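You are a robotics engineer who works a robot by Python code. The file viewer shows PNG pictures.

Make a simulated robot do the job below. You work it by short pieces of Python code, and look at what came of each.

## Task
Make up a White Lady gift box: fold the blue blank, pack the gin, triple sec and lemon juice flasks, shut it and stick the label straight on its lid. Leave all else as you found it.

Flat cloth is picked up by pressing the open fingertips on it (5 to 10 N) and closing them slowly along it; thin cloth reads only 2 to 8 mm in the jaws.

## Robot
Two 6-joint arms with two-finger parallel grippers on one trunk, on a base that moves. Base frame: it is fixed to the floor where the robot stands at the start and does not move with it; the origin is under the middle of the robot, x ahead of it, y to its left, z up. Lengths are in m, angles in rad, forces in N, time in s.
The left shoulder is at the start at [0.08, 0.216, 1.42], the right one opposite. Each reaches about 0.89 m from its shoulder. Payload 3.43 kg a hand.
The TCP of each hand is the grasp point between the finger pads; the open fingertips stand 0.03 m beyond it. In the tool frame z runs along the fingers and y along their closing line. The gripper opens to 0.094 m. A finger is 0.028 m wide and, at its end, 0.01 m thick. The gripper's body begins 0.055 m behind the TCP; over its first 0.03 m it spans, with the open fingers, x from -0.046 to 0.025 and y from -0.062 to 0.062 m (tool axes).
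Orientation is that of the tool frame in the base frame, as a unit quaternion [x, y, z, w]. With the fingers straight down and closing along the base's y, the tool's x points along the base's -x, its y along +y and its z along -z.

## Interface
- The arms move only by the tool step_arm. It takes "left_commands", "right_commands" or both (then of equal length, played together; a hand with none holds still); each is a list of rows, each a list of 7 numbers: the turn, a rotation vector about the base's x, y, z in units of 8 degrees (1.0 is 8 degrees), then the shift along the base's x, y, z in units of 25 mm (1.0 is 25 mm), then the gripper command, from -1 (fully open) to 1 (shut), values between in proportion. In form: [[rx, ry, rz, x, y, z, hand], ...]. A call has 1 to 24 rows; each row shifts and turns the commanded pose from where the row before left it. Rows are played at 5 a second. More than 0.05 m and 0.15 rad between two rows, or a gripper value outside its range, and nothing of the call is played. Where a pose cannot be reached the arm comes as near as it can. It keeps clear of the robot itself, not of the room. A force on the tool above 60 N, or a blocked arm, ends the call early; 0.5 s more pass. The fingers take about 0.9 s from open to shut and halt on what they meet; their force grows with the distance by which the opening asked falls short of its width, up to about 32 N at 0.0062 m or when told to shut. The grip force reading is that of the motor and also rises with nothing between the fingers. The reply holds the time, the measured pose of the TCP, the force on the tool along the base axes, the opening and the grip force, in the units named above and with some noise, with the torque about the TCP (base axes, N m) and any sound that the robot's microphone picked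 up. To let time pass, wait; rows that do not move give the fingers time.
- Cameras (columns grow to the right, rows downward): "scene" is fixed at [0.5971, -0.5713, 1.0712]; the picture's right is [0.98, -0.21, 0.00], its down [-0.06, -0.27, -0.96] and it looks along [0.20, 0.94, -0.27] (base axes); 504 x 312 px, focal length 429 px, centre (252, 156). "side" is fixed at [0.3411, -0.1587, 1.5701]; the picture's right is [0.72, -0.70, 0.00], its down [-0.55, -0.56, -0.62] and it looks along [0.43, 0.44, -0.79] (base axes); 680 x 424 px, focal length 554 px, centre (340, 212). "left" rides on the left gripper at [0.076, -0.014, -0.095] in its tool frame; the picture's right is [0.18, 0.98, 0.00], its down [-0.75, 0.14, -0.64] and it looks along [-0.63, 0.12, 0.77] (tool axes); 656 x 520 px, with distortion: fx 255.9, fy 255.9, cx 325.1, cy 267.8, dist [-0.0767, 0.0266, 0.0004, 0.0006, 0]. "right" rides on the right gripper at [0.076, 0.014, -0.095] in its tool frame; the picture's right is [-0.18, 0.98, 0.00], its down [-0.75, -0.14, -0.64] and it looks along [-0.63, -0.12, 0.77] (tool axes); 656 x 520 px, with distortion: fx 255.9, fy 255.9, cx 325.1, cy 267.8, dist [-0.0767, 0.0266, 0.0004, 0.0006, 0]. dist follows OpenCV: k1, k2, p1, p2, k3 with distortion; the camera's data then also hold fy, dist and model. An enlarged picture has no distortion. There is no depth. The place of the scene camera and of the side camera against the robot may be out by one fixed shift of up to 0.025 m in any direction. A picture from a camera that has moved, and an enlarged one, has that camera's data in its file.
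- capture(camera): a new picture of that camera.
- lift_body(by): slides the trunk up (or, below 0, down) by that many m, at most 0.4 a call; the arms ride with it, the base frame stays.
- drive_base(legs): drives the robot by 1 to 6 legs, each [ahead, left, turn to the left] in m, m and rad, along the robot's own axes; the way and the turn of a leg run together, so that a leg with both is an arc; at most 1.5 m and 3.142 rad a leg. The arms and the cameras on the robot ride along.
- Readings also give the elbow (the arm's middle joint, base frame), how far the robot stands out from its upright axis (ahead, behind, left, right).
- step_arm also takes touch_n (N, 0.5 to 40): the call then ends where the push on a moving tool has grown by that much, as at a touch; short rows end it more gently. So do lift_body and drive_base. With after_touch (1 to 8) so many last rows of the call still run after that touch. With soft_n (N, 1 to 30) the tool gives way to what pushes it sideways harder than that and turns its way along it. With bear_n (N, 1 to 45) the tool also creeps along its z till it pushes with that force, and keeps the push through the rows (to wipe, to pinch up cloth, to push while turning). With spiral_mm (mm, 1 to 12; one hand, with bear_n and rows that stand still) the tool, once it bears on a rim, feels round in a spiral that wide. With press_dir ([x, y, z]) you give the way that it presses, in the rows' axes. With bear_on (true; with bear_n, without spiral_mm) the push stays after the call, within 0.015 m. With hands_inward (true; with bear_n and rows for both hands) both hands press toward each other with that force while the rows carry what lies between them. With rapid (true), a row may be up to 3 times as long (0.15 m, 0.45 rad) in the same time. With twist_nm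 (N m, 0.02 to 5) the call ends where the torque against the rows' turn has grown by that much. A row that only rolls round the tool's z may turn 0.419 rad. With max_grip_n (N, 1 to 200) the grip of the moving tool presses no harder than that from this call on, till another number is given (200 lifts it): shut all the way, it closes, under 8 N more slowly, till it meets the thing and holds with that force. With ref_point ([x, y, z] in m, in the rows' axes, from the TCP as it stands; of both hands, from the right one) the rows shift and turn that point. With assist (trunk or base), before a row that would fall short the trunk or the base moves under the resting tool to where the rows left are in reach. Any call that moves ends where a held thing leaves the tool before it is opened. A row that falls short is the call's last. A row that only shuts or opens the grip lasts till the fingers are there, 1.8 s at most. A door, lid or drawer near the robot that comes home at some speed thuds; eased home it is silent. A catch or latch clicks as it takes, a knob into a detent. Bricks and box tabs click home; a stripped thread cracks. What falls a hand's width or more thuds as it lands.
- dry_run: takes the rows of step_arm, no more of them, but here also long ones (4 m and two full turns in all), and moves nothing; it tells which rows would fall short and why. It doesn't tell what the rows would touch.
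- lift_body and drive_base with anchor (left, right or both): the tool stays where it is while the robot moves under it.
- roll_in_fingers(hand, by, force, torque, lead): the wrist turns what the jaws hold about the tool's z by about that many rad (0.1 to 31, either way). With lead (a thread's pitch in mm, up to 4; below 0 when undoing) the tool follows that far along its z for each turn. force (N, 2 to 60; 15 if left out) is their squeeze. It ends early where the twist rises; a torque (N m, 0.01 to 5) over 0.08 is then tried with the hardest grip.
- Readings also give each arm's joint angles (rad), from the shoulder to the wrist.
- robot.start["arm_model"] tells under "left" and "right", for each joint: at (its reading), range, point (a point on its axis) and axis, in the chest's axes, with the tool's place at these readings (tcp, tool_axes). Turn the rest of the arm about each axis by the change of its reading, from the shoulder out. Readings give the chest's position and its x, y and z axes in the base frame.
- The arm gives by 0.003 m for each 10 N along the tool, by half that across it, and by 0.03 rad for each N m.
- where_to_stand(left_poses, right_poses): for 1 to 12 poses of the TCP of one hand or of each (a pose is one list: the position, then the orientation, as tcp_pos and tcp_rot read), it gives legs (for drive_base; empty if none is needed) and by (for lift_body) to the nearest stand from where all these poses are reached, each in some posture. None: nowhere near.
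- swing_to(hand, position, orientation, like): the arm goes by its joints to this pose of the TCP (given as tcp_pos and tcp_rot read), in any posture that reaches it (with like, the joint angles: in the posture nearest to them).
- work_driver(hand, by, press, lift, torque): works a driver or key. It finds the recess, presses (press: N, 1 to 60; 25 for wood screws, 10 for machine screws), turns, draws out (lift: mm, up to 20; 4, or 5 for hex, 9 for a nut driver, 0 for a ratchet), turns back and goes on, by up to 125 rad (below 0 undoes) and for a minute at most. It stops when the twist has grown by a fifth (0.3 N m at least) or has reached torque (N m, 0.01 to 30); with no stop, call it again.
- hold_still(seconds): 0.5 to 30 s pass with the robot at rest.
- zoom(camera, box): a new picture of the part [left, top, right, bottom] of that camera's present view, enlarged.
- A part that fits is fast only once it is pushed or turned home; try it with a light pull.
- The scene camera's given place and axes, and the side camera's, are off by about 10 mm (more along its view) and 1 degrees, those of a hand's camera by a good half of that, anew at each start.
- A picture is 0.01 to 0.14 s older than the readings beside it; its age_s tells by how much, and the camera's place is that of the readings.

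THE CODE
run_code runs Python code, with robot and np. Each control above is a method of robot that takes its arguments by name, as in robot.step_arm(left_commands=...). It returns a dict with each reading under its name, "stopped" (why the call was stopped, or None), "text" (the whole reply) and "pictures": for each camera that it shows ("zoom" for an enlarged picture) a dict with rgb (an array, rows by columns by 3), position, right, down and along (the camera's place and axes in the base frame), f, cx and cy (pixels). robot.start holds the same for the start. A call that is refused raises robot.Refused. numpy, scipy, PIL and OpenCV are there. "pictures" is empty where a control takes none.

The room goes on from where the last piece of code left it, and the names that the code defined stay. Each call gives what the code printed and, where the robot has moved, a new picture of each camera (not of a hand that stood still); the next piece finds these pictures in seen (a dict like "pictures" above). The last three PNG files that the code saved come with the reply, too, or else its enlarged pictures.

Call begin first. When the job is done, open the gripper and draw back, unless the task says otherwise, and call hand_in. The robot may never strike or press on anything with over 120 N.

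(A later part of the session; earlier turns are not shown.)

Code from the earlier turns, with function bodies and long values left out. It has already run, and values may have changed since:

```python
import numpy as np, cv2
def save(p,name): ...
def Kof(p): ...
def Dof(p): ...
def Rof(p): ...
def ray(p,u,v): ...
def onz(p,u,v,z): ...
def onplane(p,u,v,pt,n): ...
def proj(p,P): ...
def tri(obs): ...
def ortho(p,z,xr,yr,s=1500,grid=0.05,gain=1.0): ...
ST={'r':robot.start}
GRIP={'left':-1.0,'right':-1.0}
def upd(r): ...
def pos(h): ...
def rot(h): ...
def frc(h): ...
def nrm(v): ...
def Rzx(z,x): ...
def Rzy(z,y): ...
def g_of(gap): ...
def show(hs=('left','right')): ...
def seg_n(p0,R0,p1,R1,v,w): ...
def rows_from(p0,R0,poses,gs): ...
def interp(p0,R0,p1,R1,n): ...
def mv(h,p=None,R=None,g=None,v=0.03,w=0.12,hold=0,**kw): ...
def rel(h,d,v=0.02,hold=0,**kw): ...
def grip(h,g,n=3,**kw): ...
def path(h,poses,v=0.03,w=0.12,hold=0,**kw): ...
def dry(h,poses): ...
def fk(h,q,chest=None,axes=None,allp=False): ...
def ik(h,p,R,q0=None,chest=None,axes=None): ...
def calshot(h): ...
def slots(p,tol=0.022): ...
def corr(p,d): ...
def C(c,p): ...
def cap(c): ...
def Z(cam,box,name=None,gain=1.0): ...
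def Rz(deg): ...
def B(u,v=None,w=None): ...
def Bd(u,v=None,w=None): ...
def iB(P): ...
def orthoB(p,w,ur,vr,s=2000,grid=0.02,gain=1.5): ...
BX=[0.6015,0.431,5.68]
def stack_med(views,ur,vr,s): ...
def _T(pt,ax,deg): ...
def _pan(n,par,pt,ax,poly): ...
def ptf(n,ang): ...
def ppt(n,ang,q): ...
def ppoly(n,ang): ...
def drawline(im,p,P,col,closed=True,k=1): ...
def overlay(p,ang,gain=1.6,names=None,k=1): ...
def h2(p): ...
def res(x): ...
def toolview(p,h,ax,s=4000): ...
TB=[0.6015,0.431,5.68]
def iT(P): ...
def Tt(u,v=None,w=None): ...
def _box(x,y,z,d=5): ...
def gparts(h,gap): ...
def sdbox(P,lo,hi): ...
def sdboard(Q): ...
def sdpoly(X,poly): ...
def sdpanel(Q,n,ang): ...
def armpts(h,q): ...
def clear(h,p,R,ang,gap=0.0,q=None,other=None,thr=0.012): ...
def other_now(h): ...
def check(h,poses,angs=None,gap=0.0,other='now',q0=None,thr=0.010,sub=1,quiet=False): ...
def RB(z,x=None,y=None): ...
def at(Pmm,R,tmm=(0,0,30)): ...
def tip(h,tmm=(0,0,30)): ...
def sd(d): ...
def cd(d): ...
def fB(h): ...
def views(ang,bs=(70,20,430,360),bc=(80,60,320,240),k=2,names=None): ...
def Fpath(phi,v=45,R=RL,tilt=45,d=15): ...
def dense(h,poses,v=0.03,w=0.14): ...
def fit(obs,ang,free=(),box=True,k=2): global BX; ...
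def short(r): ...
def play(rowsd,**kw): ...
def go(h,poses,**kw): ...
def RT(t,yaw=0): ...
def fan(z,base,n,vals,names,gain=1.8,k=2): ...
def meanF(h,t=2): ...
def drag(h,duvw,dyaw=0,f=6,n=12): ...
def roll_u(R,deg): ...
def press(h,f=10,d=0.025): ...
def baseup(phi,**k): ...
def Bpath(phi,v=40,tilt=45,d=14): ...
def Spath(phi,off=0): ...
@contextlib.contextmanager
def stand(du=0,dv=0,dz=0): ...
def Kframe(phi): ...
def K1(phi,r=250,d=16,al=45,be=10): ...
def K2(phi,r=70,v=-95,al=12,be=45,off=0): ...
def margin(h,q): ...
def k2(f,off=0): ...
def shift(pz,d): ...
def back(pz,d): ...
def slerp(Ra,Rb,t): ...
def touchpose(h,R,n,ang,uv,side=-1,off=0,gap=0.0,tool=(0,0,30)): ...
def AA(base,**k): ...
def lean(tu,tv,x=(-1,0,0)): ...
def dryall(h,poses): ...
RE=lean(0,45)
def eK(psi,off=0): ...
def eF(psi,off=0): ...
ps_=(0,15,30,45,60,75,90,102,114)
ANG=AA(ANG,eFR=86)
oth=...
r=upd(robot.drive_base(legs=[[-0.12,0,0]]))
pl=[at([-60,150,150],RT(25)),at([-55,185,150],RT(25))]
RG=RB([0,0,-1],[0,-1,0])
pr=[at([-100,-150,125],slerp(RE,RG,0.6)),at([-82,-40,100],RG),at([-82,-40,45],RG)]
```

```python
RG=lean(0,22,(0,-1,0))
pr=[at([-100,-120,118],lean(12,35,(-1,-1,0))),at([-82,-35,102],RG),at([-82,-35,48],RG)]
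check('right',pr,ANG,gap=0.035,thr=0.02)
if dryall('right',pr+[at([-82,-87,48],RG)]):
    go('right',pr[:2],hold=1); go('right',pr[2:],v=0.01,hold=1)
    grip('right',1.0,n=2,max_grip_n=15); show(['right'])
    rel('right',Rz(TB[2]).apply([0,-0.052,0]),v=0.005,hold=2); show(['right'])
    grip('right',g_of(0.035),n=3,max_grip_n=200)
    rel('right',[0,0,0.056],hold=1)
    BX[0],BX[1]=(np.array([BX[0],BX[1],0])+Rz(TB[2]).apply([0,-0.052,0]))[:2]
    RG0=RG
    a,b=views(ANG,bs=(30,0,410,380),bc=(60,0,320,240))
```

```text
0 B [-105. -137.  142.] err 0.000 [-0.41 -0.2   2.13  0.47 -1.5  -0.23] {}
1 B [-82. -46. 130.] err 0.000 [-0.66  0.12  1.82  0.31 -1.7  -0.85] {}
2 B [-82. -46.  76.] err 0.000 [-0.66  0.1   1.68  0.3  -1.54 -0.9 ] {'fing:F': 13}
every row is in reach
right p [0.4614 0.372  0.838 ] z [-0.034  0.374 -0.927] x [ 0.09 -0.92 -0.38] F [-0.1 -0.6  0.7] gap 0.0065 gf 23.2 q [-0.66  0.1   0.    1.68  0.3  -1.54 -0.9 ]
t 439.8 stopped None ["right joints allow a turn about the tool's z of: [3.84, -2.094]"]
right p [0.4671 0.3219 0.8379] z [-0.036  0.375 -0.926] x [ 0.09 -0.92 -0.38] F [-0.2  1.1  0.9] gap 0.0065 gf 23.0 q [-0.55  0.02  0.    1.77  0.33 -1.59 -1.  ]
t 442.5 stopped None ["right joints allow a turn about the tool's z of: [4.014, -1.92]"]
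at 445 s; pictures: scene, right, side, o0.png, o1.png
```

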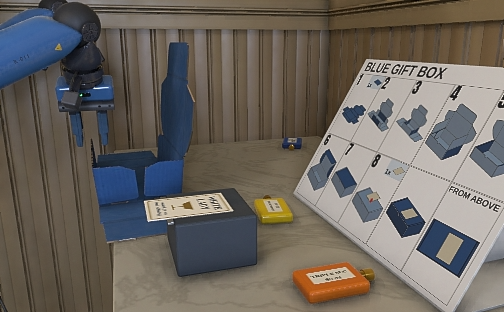

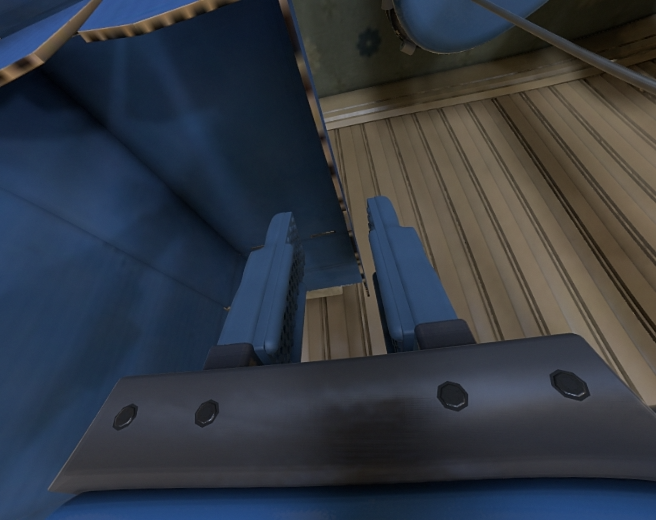

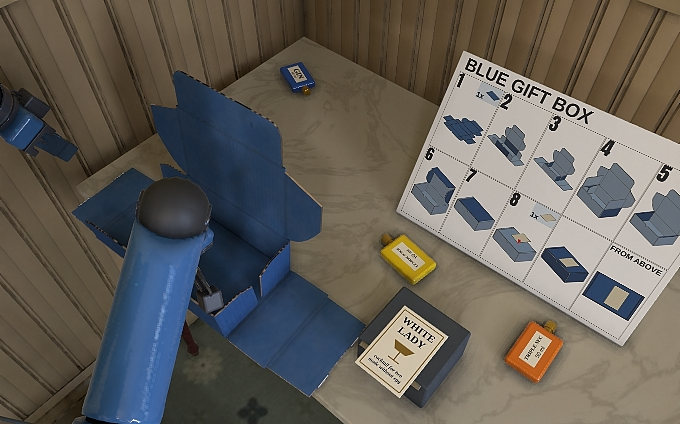

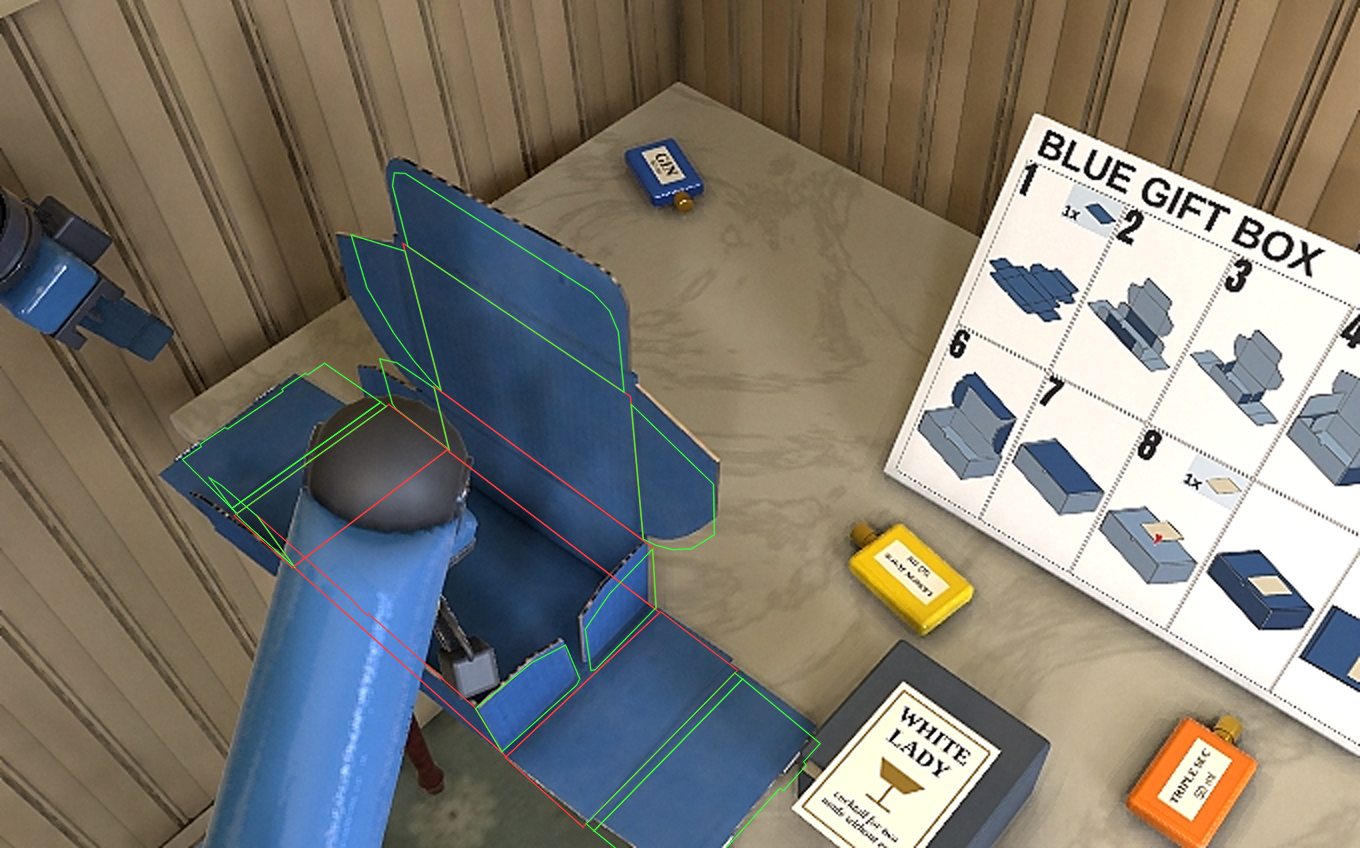

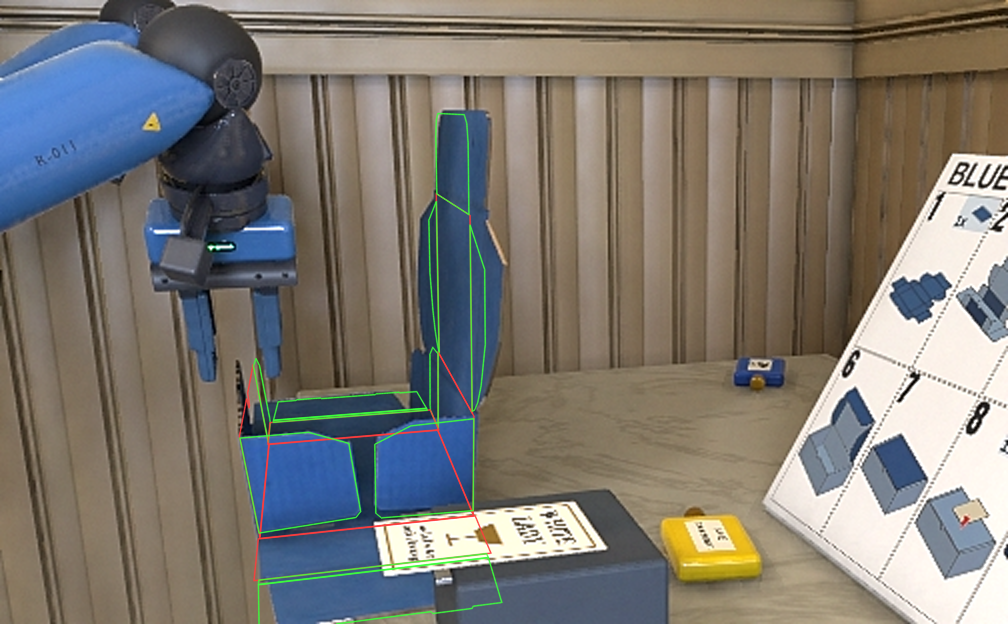

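```python
obs=[(a,'IL',(72,281),(302,374)),(a,'IL',(-72,281),(160,473)),(a,'SR',(78,-199),(734,662)),(a,'IR',(72,-281),(817,728)),(a,'wR',(272,-178),(718,461)),(a,'wL',(272,178),(337,233)),(a,'eKL',(137,191),(360,367)),(a,'eFL',(-137,191),(193,494)),(a,'eFR',(-137,-191),(563,642)),(a,'eKR',(137,-191),(582,614)),
(b,'wR',(272,-178),(507,263)),(b,'lid',(302,-109.5),(489,208)),(b,'eFR',(-152.5,-118.5),(241,435)),(b,'eKR',(152.5,-118.5),(477,411)),(b,'IL',(72,281),(397,394)),(b,'eFR',(-137,-191),(349,441)),(b,'eKR',(137,-191),(378,440))]
ANG=fit(obs,ANG,free=['F','K','lid','eFR','eKR'])
save(overlay(a,ANG,k=2),'o0.png'); save(overlay(b,ANG,k=2),'o1.png')
```

```text
BX [0.5372 0.3766 8.5046] in table [-69.4 -47.8   0. ] {'F': 84.8, 'K': 84.6, 'lid': -1.0, 'eFR': 85.7, 'eKR': 87.9} res [1.2 0.8 1.5 1.3 0.9 1.6 1.8 1.6 0.3 2.  2.3 3.3 1.5 2.2 1.5 0.3 1.4]
at 445 s; pictures: o0.png, o1.png
```

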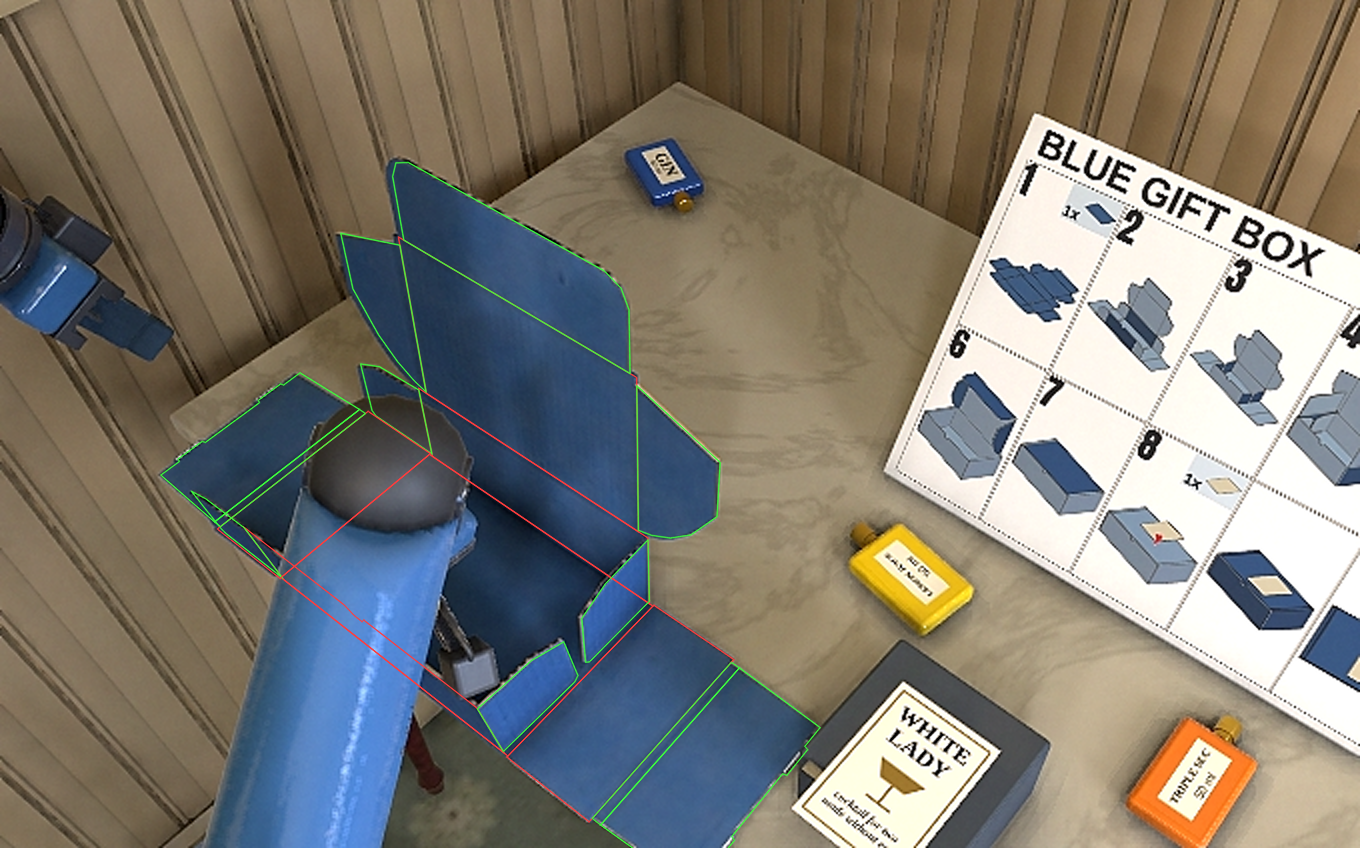

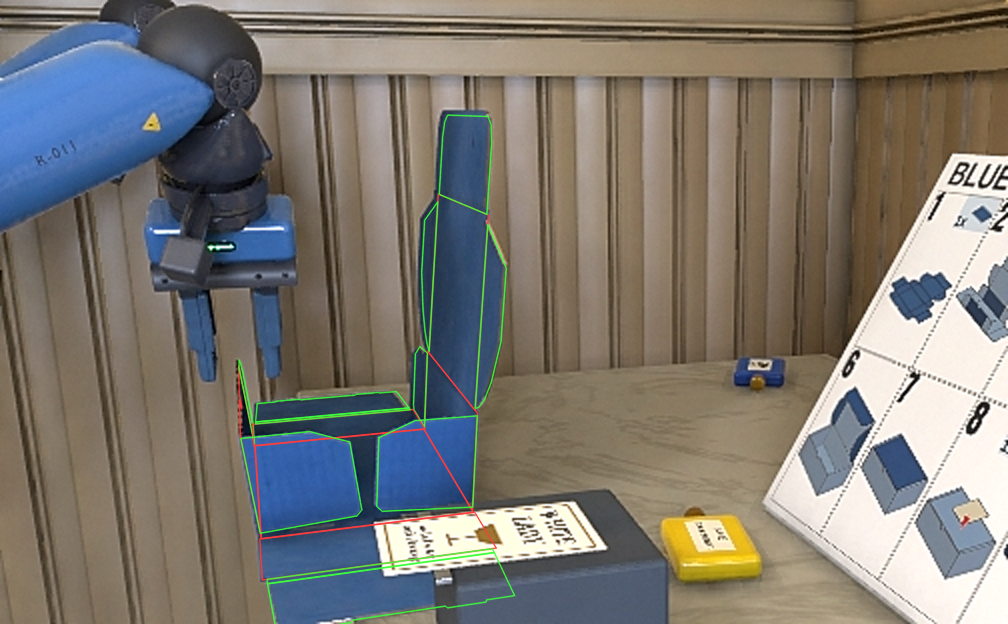

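```python
HR=at([0,-30,8],RT(10),(14,0,30))
pr=[at([-30,-35,105],slerp(RG0,RT(15),0.5)),at([0,-30,100],RT(15)),at([0,-30,60],RT(10)),HR]
qh=check('right',pr,ANG,gap=0.094,thr=0.02); dryall('right',pr)
oth=('right',*HR,0.094,qh)
for tu,tv in ((10,-30),(20,-30),(0,-30)):
    R_=lean(tu,tv); print('lean',tu,tv)
    def f(psi,off=0): return touchpose('left',R_,'eKL',AA(ANG,eKL=psi),(108,177 if psi<40 else 172),off=off)
    pp=(0,30,60,90,114)
    check('left',[back(f(0,8),40),f(0,8)]+[f(p) for p in pp],[ANG]*2+[AA(ANG,eKL=p) for p in pp],q0=[0.3,0,0,2,0,-1.5,0],other=oth,thr=0.025)
R_=lean(0,-20)
def f(psi,off=0): return touchpose('left',R_,'eFL',AA(ANG,eFL=psi),(-110,172),off=off)
check('left',[f(0,8)]+[f(p) for p in pp],[ANG]+[AA(ANG,eFL=p) for p in pp],q0=[0.3,0,0,2,0,-1.5,0],other=oth,thr=0.025);
```

```text
0 B [-36. -42. 133.] err 0.000 [-0.62  0.1   1.88  0.09 -1.67 -0.19] {}
1 B [ -8. -30. 129.] err 0.000 [-0.71  0.23  1.7  -0.16 -1.72  0.6 ] {}
2 B [ -5. -30.  90.] err 0.000 [-0.69  0.26  1.55 -0.1  -1.67  0.6 ] {}
3 B [  9. -30.  40.] err 0.000 [-0.67  0.29  1.36 -0.1  -1.5   0.6 ] {'fing:table': 11, 'fing:base': 8}
every row is in reach
lean 10 -30
0 B [103. 212.  88.] err 0.000 [ 0.43  0.35  1.33  0.55 -1.7  -0.26] {'fing:eKL': 8, 'body:wL': 18, 'wrist:wall': 4, 'arm:wall': -3}
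1 B [109. 192.  53.] err 0.000 [ 0.39  0.35  1.22  0.54 -1.59 -0.28] {'fing:table': 24, 'fing:eKL': 8, 'body:wL': 8, 'wrist:wall': 24, 'arm:wall': 16}
2 B [101. 192.  54.] err 0.000 [ 0.4   0.33  1.26  0.54 -1.6  -0.27] {'fing:table': 25, 'fing:eKL': 0, 'body:wL': 8, 'wrist:wall': 24, 'arm:wall': 17}
3 B [ 64. 194.  58.] err 0.000 [ 0.43  0.22  1.42  0.54 -1.66 -0.27] {'fing:eKL': 0, 'body:wL': 13, 'wrist:wall': 23, 'arm:wall': 16}
4 B [ 38. 176.  60.] err 0.000 [ 0.41  0.14  1.54  0.55 -1.68 -0.24] {'fing:eKL': 0}
5 B [ 22. 146.  62.] err 0.000 [ 0.35  0.07  1.63  0.55 -1.67 -0.17] {'fing:eKL': 0}
6 B [ 21. 126.  62.] err 0.000 [ 0.3   0.05  1.65  0.54 -1.65 -0.13] {'fing:eKL': 0}
lean 20 -30
0 B [ 98. 210.  85.] err 0.000 [ 0.45  0.24  1.45  0.59 -1.58 -0.26] {'fing:eKL': 7, 'body:wL': 18, 'wrist:wall': 11, 'arm:wall': 3}
1 B [110. 191.  52.] err 0.000 [ 0.4   0.26  1.33  0.59 -1.46 -0.28] {'fing:table': 22, 'fing:eKL': 7, 'body:wL': 8, 'arm:wall': 22}
2 B [102. 191.  53.] err 0.000 [ 0.41  0.24  1.36  0.59 -1.47 -0.28] {'fing:table': 22, 'fing:eKL': 0, 'body:wL': 8, 'arm:wall': 22}
3 B [ 63. 196.  56.] err 0.000 [ 0.45  0.14  1.51  0.59 -1.53 -0.29] {'fing:eKL': 0, 'fing:SL': 23, 'body:wL': 23, 'arm:wall': 20}
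4 B [ 34. 176.  59.] err 0.000 [ 0.43  0.04  1.63  0.59 -1.54 -0.26] {'fing:eKL': 0}
5 B [ 18. 147.  61.] err 0.000 [ 0.37 -0.03  1.72  0.58 -1.52 -0.2 ] {'fing:eKL': 0}
6 B [ 17. 124.  61.] err 0.000 [ 0.3  -0.05  1.74  0.57 -1.49 -0.14] {'fing:eKL': 0}
lean 0 -30
0 B [108. 212.  89.] err 0.000 [ 0.41  0.46  1.17  0.5  -1.79 -0.27] {'fing:eKL': 10, 'body:wL': 19, 'wrist:wall': 0, 'arm:wall': -7}
1 B [108. 192.  54.] err 0.000 [ 0.37  0.45  1.08  0.5  -1.68 -0.29] {'fing:eKL': 8, 'body:wL': 8, 'wrist:wall': 20, 'arm:wall': 13}
2 B [100. 192.  55.] err 0.000 [ 0.38  0.42  1.12  0.5  -1.7  -0.28] {'fing:eKL': 0, 'body:wL': 7, 'wrist:wall': 21, 'arm:wall': 14}
3 B [ 68. 194.  58.] err 0.000 [ 0.4   0.32  1.28  0.5  -1.77 -0.27] {'fing:eKL': 0, 'body:wL': 7, 'wrist:wall': 20, 'arm:wall': 13}
4 B [ 43. 176.  60.] err 0.000 [ 0.38  0.23  1.42  0.51 -1.8  -0.23] {'fing:eKL': 0, 'body:wL': 22}
5 B [ 27. 145.  62.] err 0.000 [ 0.32  0.16  1.52  0.52 -1.79 -0.17] {'fing:eKL': 0, 'body:wL': 16}
6 B [ 25. 127.  62.] err 0.000 [ 0.28  0.15  1.54  0.52 -1.78 -0.13] {'fing:eKL': 0, 'body:wL': 17}
0 B [-108.  182.   59.] err 0.000 [ 0.46 -0.19  1.94  0.34 -1.87 -0.31] {'fing:eFL': 8}
1 B [-100.  182.   59.] err 0.000 [ 0.45 -0.17  1.92  0.34 -1.87 -0.3 ] {'fing:eFL': 0}
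2 B [-71. 185.  62.] err 0.000 [ 0.42 -0.09  1.85  0.34 -1.88 -0.27] {'fing:eFL': 0}
3 B [-43. 171.  64.] err 0.000 [ 0.36 -0.03  1.8   0.35 -1.86 -0.2 ] {'fing:eFL': 0}
4 B [-27. 141.  66.] err 0.000 [ 0.26 -0.    1.78  0.35 -1.83 -0.11] {'fing:eFL': 0}
5 B [-24. 123.  66.] err 0.000 [ 0.21 -0.    1.78  0.36 -1.81 -0.06] {'fing:eFL': 0}
at 445 s; pictures: scene, side
```

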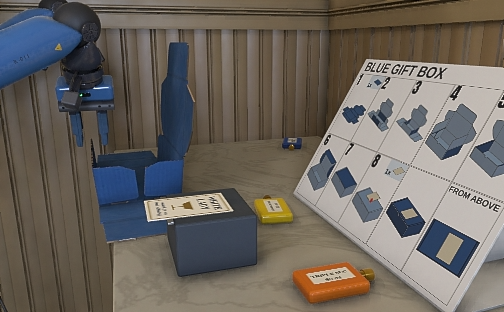

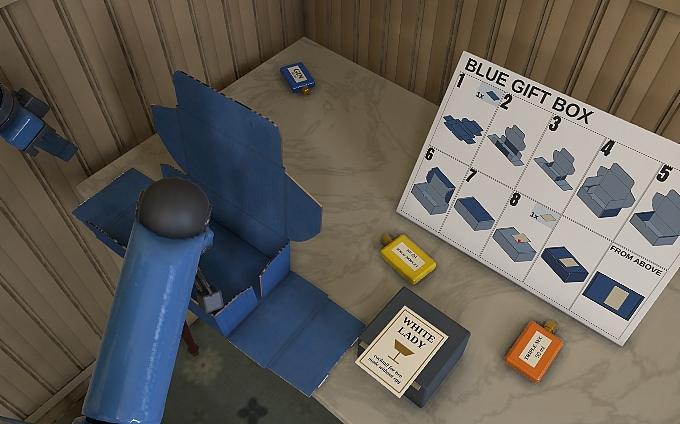

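```python
GRIP['right']=g_of(0.035); go('right',pr[:2],hold=1)
GRIP['right']=-1; go('right',pr[2:],hold=3); press('right',20); show(['right'])
REL=lean(22,-30)
def eKL(psi,off=0): return touchpose('left',REL,'eKL',AA(ANG,eKL=psi),(108,177 if psi<40 else 172),off=off)
ent=[at([-10,160,130],lean(25,-15)),at([50,186,92],REL),at([95,187,84],REL),at([122,186,72],REL),at([126,181,45],REL),eKL(0,8)]
check('left',dense('left',ent,v=0.02,w=0.3),ANG,thr=0.02)
if dryall('left',ent+[eKL(p) for p in ps_]):
    go('left',ent[:2],v=0.02,hold=1); go('left',ent[2:],v=0.008,hold=1); print(fB('left'))
    z=Z('left',(100,60,560,330)); save(overlay(z,ANG,k=2,names=['eKL','wL','K','base']),'o1.png')
```

```text
STOP: stopped in row 7 (right hand): the force on the tool changed by as much as was asked; the commanded pose now lies on the row's line, as far along as t
right p [0.5497 0.3478 0.7941] z [ 0.176  0.025 -0.984] x [-0.97 -0.15 -0.18] F [ 0.  -2.3 19.5] gap 0.0937 gf 1.1 q [-0.67  0.29  0.    1.32 -0.1  -1.47  0.6 ]
t 452.6 stopped None ["right joints allow a turn about the tool's z of: [2.269, -3.491]"]
0 B [-44. 219. 173.] err 0.000 [ 0.43 -0.18  2.28  0.22 -1.71 -0.31] {}
1 B [-37. 202. 168.] err 0.000 [ 0.39 -0.17  2.25  0.26 -1.7  -0.24] {}
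2 B [-30. 184. 162.] err 0.000 [ 0.36 -0.17  2.22  0.3  -1.68 -0.18] {}
3 B [-22. 167. 156.] err 0.000 [ 0.33 -0.16  2.18  0.34 -1.66 -0.11] {}
4 B [-10. 174. 148.] err 0.000 [ 0.37 -0.11  2.11  0.4  -1.67 -0.13] {}
5 B [  3. 180. 140.] err 0.000 [ 0.41 -0.07  2.03  0.46 -1.67 -0.15] {}
6 B [ 15. 187. 132.] err 0.000 [ 0.44 -0.02  1.94  0.51 -1.68 -0.17] {}
7 B [ 28. 194. 125.] err 0.000 [ 0.46  0.03  1.85  0.56 -1.68 -0.19] {}
8 B [ 40. 200. 117.] err 0.000 [ 0.49  0.08  1.75  0.6  -1.68 -0.21] {'arm:wall': 18}
9 B [ 55. 200. 114.] err 0.000 [ 0.47  0.12  1.7   0.6  -1.66 -0.21] {'arm:wall': 17}
10 B [ 70. 201. 111.] err 0.000 [ 0.46  0.16  1.64  0.6  -1.64 -0.21] {'arm:wall': 16}
11 B [ 85. 201. 109.] err 0.000 [ 0.44  0.19  1.59  0.59 -1.61 -0.21] {'fing:eKL': 15, 'body:wL': 12, 'arm:wall': 14}
12 B [ 99. 201. 103.] err 0.000 [ 0.43  0.23  1.52  0.59 -1.58 -0.21] {'fing:eKL': 13, 'body:wL': 9, 'arm:wall': 14}
13 B [112. 200.  97.] err 0.000 [ 0.42  0.26  1.45  0.59 -1.55 -0.22] {'body:wL': 6, 'arm:wall': 14}
14 B [114. 198.  83.] err 0.000 [ 0.41  0.27  1.41  0.59 -1.51 -0.24] {'body:wL': 3, 'arm:wall': 17}
15 B [116. 195.  70.] err 0.000 [ 0.41  0.27  1.36  0.59 -1.47 -0.26] {'fing:eKL': 18, 'body:wL': 3, 'arm:wall': 19}
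16 B [110. 191.  52.] err 0.000 [ 0.4   0.25  1.33  0.59 -1.42 -0.28] {'fing:eKL': 7, 'body:wL': 8}
every row is in reach
[-0.44   -0.2375  0.7   ]
at 459 s; pictures: scene, right, left, side, o1.png
```

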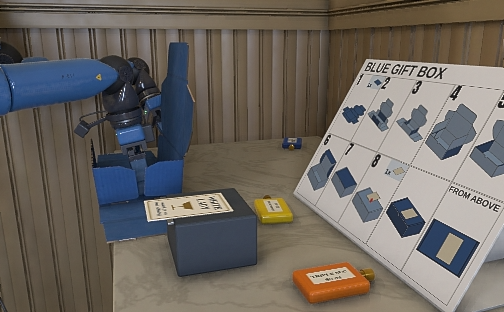

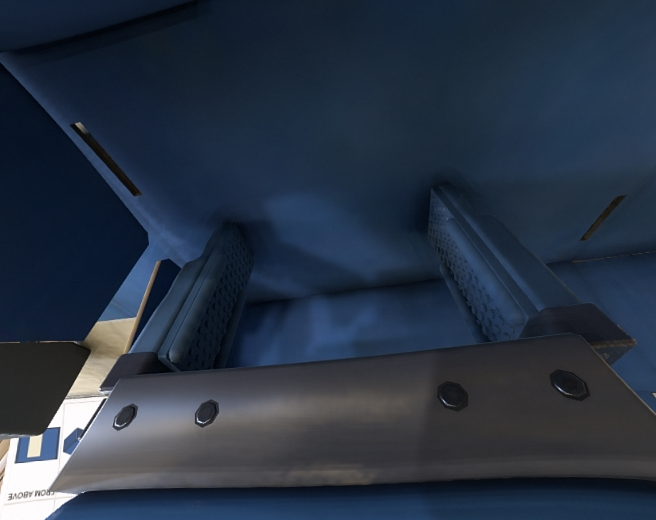

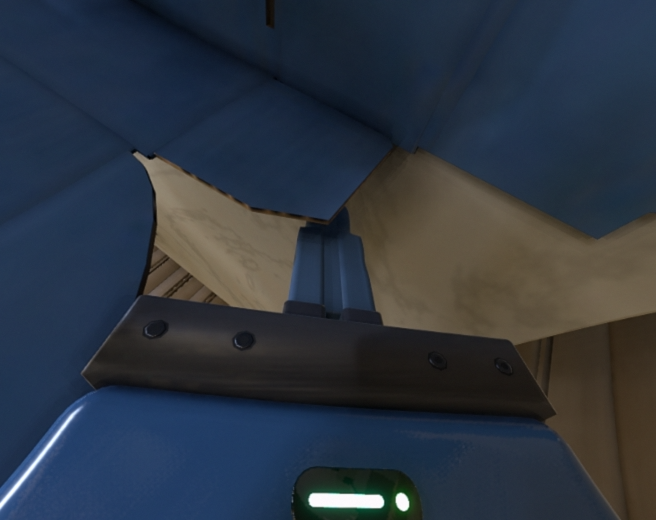

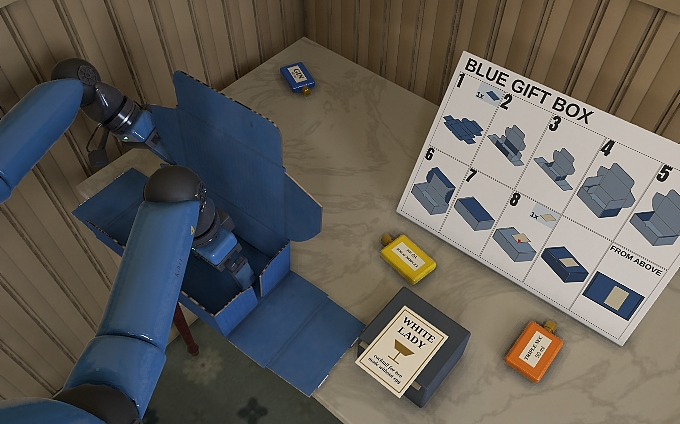

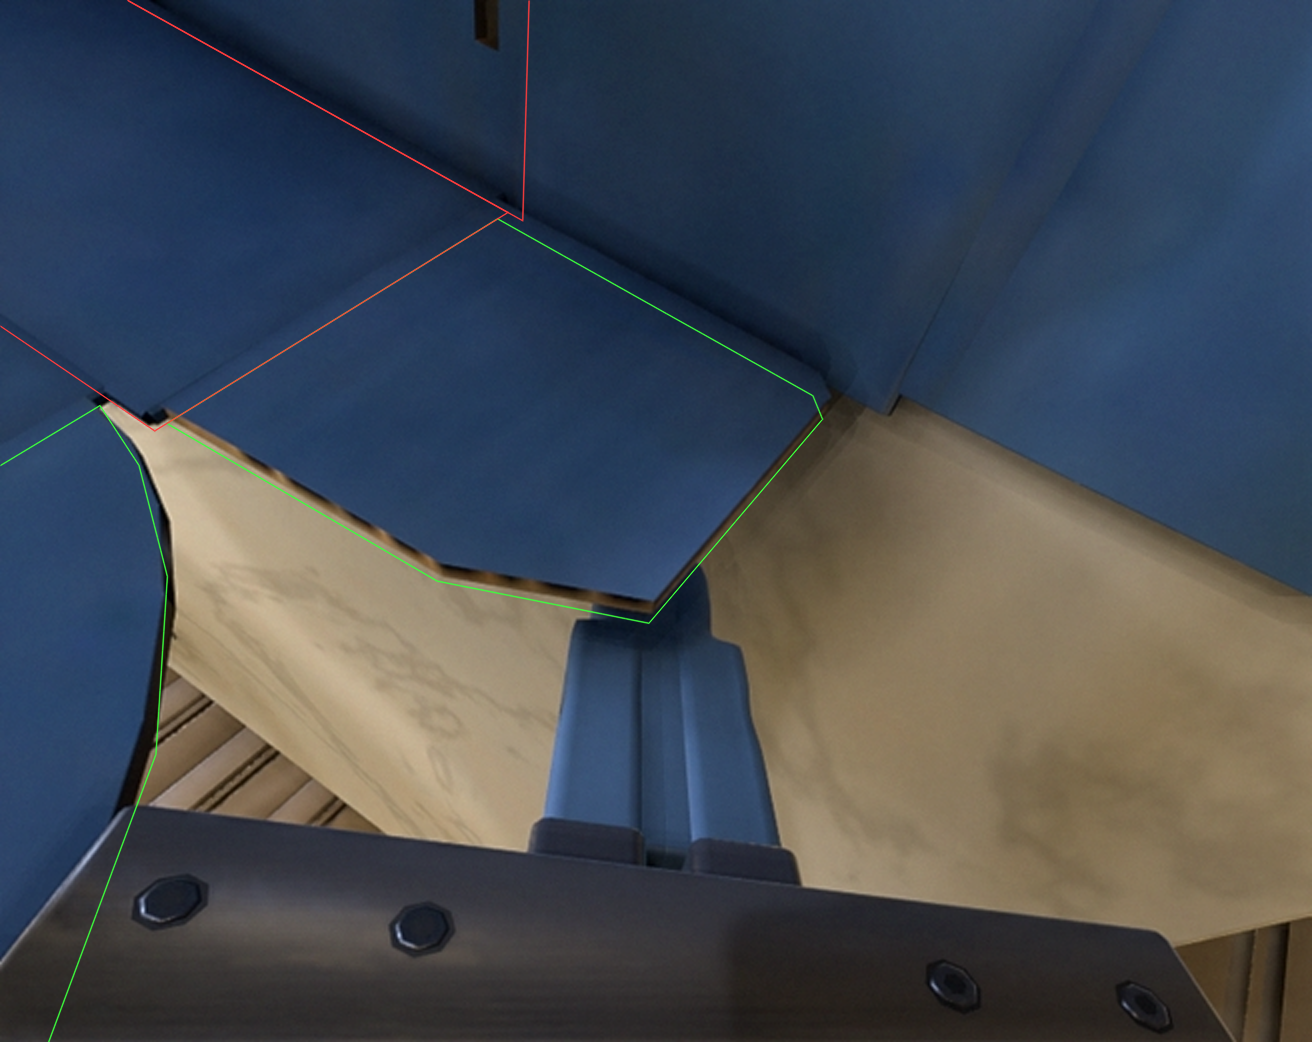

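```python
def eKL(psi,off=0): return touchpose('left',REL,'eKL',AA(ANG,eKL=psi),(108,175 if psi<10 else 170),off=off)
go('left',[eKL(p) for p in (0,10,20,30,45,60,75,90,102,114)],v=0.006,hold=1); print(fB('left'))
upd(robot.hold_still(seconds=12))
go('left',[eKL(p) for p in (102,90,75,65)],v=0.008,hold=3)
z=Z('left',(60,30,560,330)); save(overlay(z,AA(ANG,eKL=86),k=2,names=['eKL','wL','K','base']),'o1.png')
```

```text
[1.4826 1.8005 0.    ]
at 480 s; pictures: scene, left, side, o1.png
```

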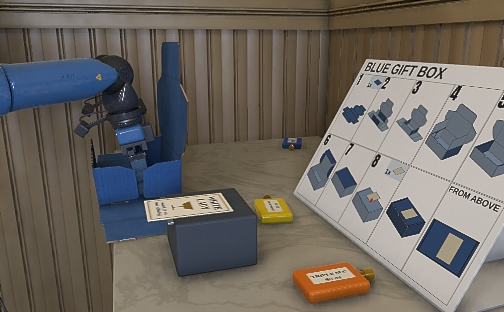

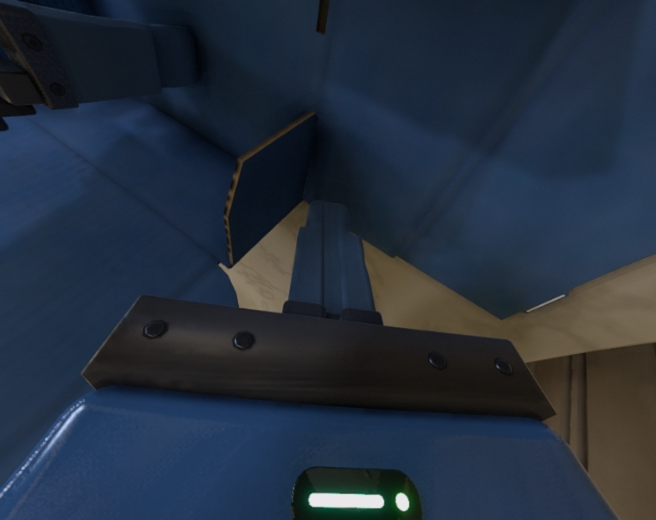

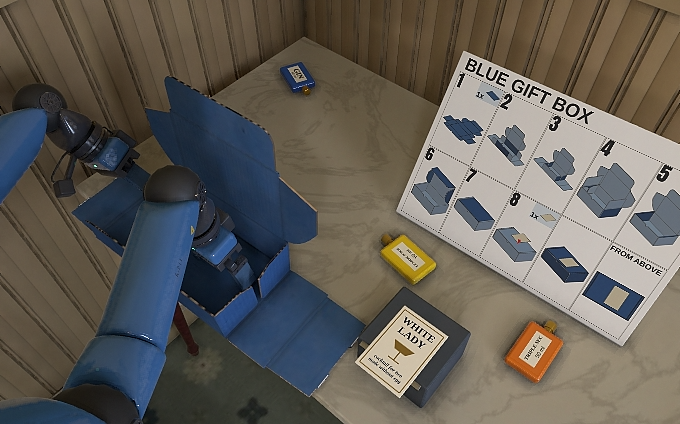

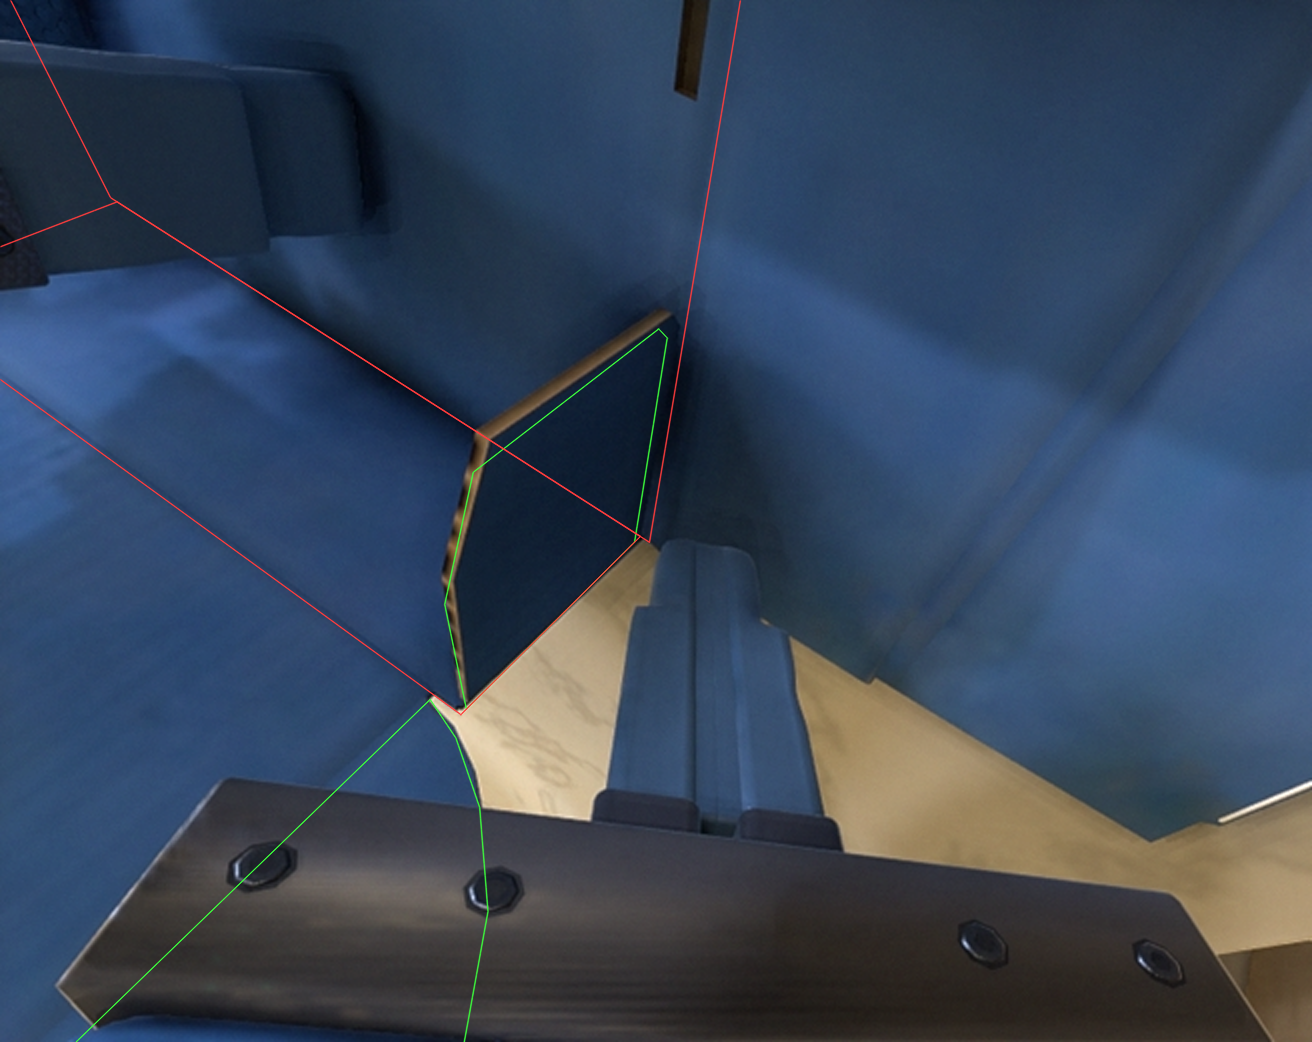

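```python
ANG=AA(ANG,eKL=85,K=88,lid=0)
RFL=lean(8,-20)
def eFL(psi,off=0): return touchpose('left',RFL,'eFL',AA(ANG,eFL=psi),(-110,171),off=off)
ent=[at([15,178,92],lean(22,-25)),at([-70,180,92],lean(18,-20)),at([-108,180,86],lean(15,-20)),eFL(0,10)]
check('left',dense('left',ent,v=0.04,w=0.3),ANG,thr=0.02)
if dryall('left',ent+[eFL(p) for p in ps_]):
    go('left',ent[:3],v=0.02,hold=1); go('left',ent[3:],v=0.01,hold=1); print(fB('left'))
    go('left',[eFL(p) for p in ps_],v=0.006,hold=1); print(fB('left'))
    upd(robot.hold_still(seconds=12))
    go('left',[eFL(p) for p in (102,90,75,65)]+[at([-15,185,55],RFL)],v=0.008,hold=3)
    z=Z('left',(60,0,560,330)); save(overlay(z,AA(ANG,eFL=86),k=2,names=['eKL','eFL','F','K','base']),'o1.png')
```

```text
0 B [ 19. 180.  88.] err 0.000 [ 0.44 -0.01  1.79  0.56 -1.59 -0.22] {}
1 B [  5. 190. 118.] err 0.000 [ 0.46 -0.04  1.92  0.52 -1.67 -0.2 ] {}
2 B [-23. 190. 118.] err 0.000 [ 0.48 -0.1   2.    0.5  -1.71 -0.22] {}
3 B [-51. 190. 118.] err 0.000 [ 0.5  -0.17  2.07  0.47 -1.73 -0.25] {}
4 B [-79. 190. 119.] err 0.000 [ 0.52 -0.23  2.14  0.44 -1.76 -0.28] {'fing:eFL': 20}
5 B [-115.  190.  113.] err 0.000 [ 0.57 -0.3   2.19  0.43 -1.8  -0.34] {}
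6 B [-113.  186.   86.] err 0.000 [ 0.53 -0.28  2.09  0.4  -1.77 -0.34] {'fing:eFL': 8}
7 B [-111.  181.   58.] err 0.000 [ 0.49 -0.26  1.99  0.38 -1.74 -0.34] {'fing:eFL': 10}
every row is in reach
[0.4104 0.0397 0.2   ]
[0.7117 0.7025 0.7   ]
at 505 s; pictures: scene, left, side, o1.png
```

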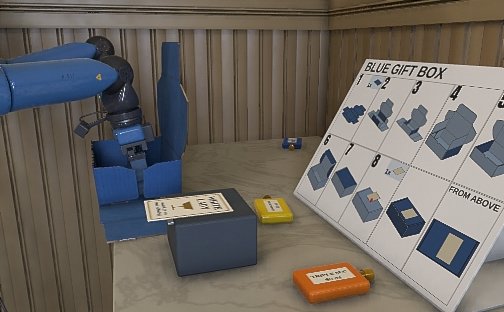

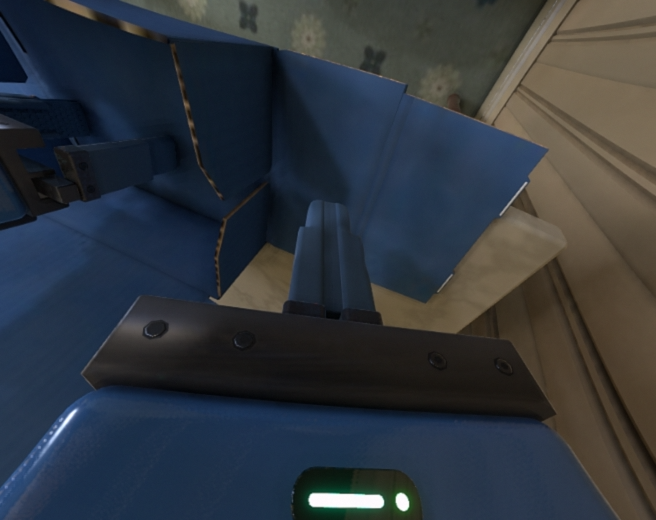

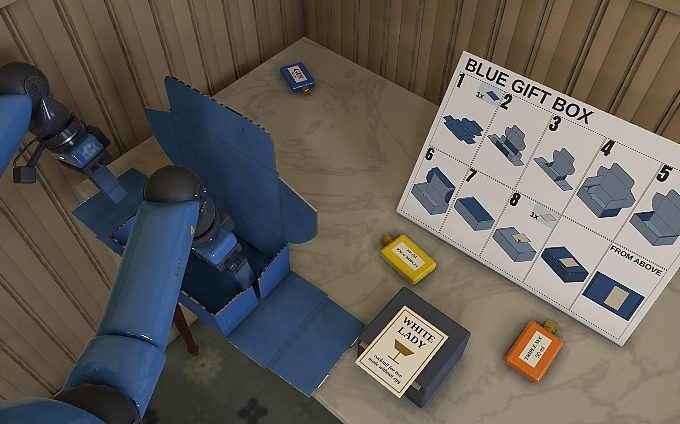

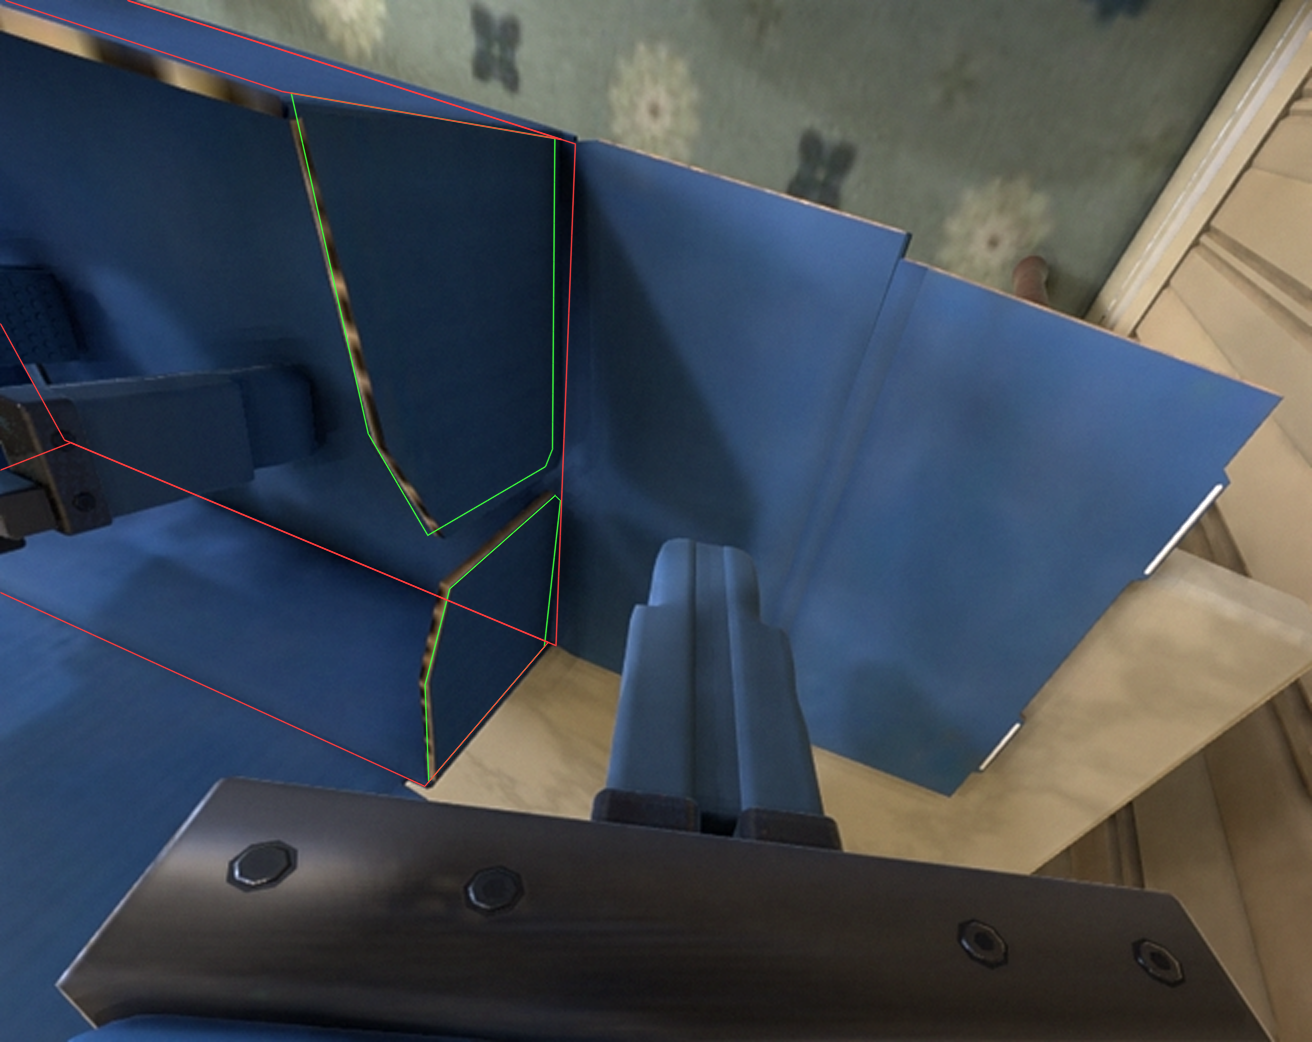

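```python
ANG=AA(ANG,eFL=85,F=88)
def SLp(phi,off=0,tu=38):
    s=np.clip(phi/70,0,1); R=lean(tu-8*s,4-20*s)
    return touchpose('left',R,'SL',AA(ANG,SL=phi),(-60+25*np.clip((phi-30)/50,0,1),186),off=off)
R0_=SLp(0)[1]
ent=[at([-70,190,45],lean(25,-5)),at([-112,188,20],lean(32,2)),at([-105,186,-35],R0_),SLp(0,8)]
ph=(0,8,16,25,35,45,55,65,75,83,90)
check('left',ent+[SLp(p) for p in ph],[ANG]*4+[AA(ANG,SL=p) for p in ph],thr=0.02)
dryall('left',ent+[SLp(p) for p in ph])
```

```text
0 B [-83. 192.  72.] err 0.000 [ 0.38 -0.38  2.11  0.21 -1.34 -0.3 ] {}
1 B [-128.  187.   45.] err 0.000 [ 0.34 -0.58  2.11  0.13 -0.98 -0.32] {}
2 B [-123.  184.  -11.] err 0.000 [ 0.31 -0.57  1.88  0.15 -0.65 -0.35] {}
3 B [-78. 184. -34.] err 0.000 [ 0.25 -0.44  1.73  0.09 -0.63 -0.25] {'fing:SL': 5, 'fing:TL': 8, 'fing:IL': 12, 'body:F': 17, 'body:eFL': 18}
4 B [-78. 184. -26.] err 0.000 [ 0.25 -0.44  1.76  0.09 -0.66 -0.25] {'fing:table': 19, 'fing:SL': 0, 'fing:TL': 4, 'fing:IL': 10, 'body:F': 17, 'body:eFL': 17}
5 B [-78. 192. -17.] err 0.000 [ 0.32 -0.44  1.8   0.19 -0.73 -0.36] {'fing:table': 14, 'fing:SL': 0, 'fing:TL': 3, 'fing:IL': 4}
6 B [-78. 199. -10.] err 0.000 [ 0.38 -0.43  1.82  0.27 -0.8  -0.44] {'fing:table': 13, 'fing:SL': 1, 'fing:TL': 5, 'fing:IL': 7}
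7 B [-77. 204.   3.] err 0.000 [ 0.44 -0.42  1.86  0.32 -0.9  -0.48] {'fing:table': 13, 'fing:SL': 0, 'fing:TL': 3, 'fing:IL': 5, 'body:IL': 16}
8 B [-74. 200.  28.] err 0.000 [ 0.45 -0.41  1.95  0.34 -1.03 -0.45] {'fing:table': 18, 'fing:SL': 1, 'fing:TL': -1, 'fing:IL': 0, 'body:IL': 12}
9 B [-69. 192.  49.] err 0.000 [ 0.44 -0.4   2.    0.36 -1.13 -0.4 ] {'fing:SL': 0, 'fing:TL': -1, 'fing:IL': -1, 'body:IL': 5}
10 B [-63. 184.  64.] err 0.000 [ 0.42 -0.37  2.04  0.37 -1.22 -0.35] {'fing:SL': 0, 'fing:TL': -1, 'fing:IL': -1, 'body:IL': -1}
11 B [-57. 170.  77.] err 0.000 [ 0.39 -0.35  2.06  0.39 -1.29 -0.28] {'fing:SL': 0, 'fing:TL': -1, 'fing:IL': -1, 'body:IL': -1}
12 B [-52. 158.  84.] err 0.000 [ 0.35 -0.33  2.07  0.39 -1.32 -0.23] {'fing:eFL': 16, 'fing:SL': 0, 'fing:TL': 0, 'fing:IL': -1, 'body:IL': 0}
13 B [-50. 151.  87.] err 0.000 [ 0.32 -0.33  2.08  0.37 -1.31 -0.19] {'fing:eFL': 8, 'fing:SL': 0, 'fing:TL': 0, 'fing:IL': 0, 'body:IL': -1}
14 B [-50. 144.  89.] err 0.000 [ 0.29 -0.34  2.09  0.36 -1.31 -0.16] {'fing:eFL': 1, 'fing:SL': 0, 'fing:TL': 3, 'fing:IL': 3, 'body:IL': -1}
left hand would fall short: row 2, 3, 4, 8, 9, 10, 11, 12 (row 2: the arm would meet the robot's body; short by 0.042 m and 0.14 rad; another posture of the arm reaches the last pose; with assist the robot looks for a place from which the rows are in reach)
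at 505 s; pictures: scene, side
```

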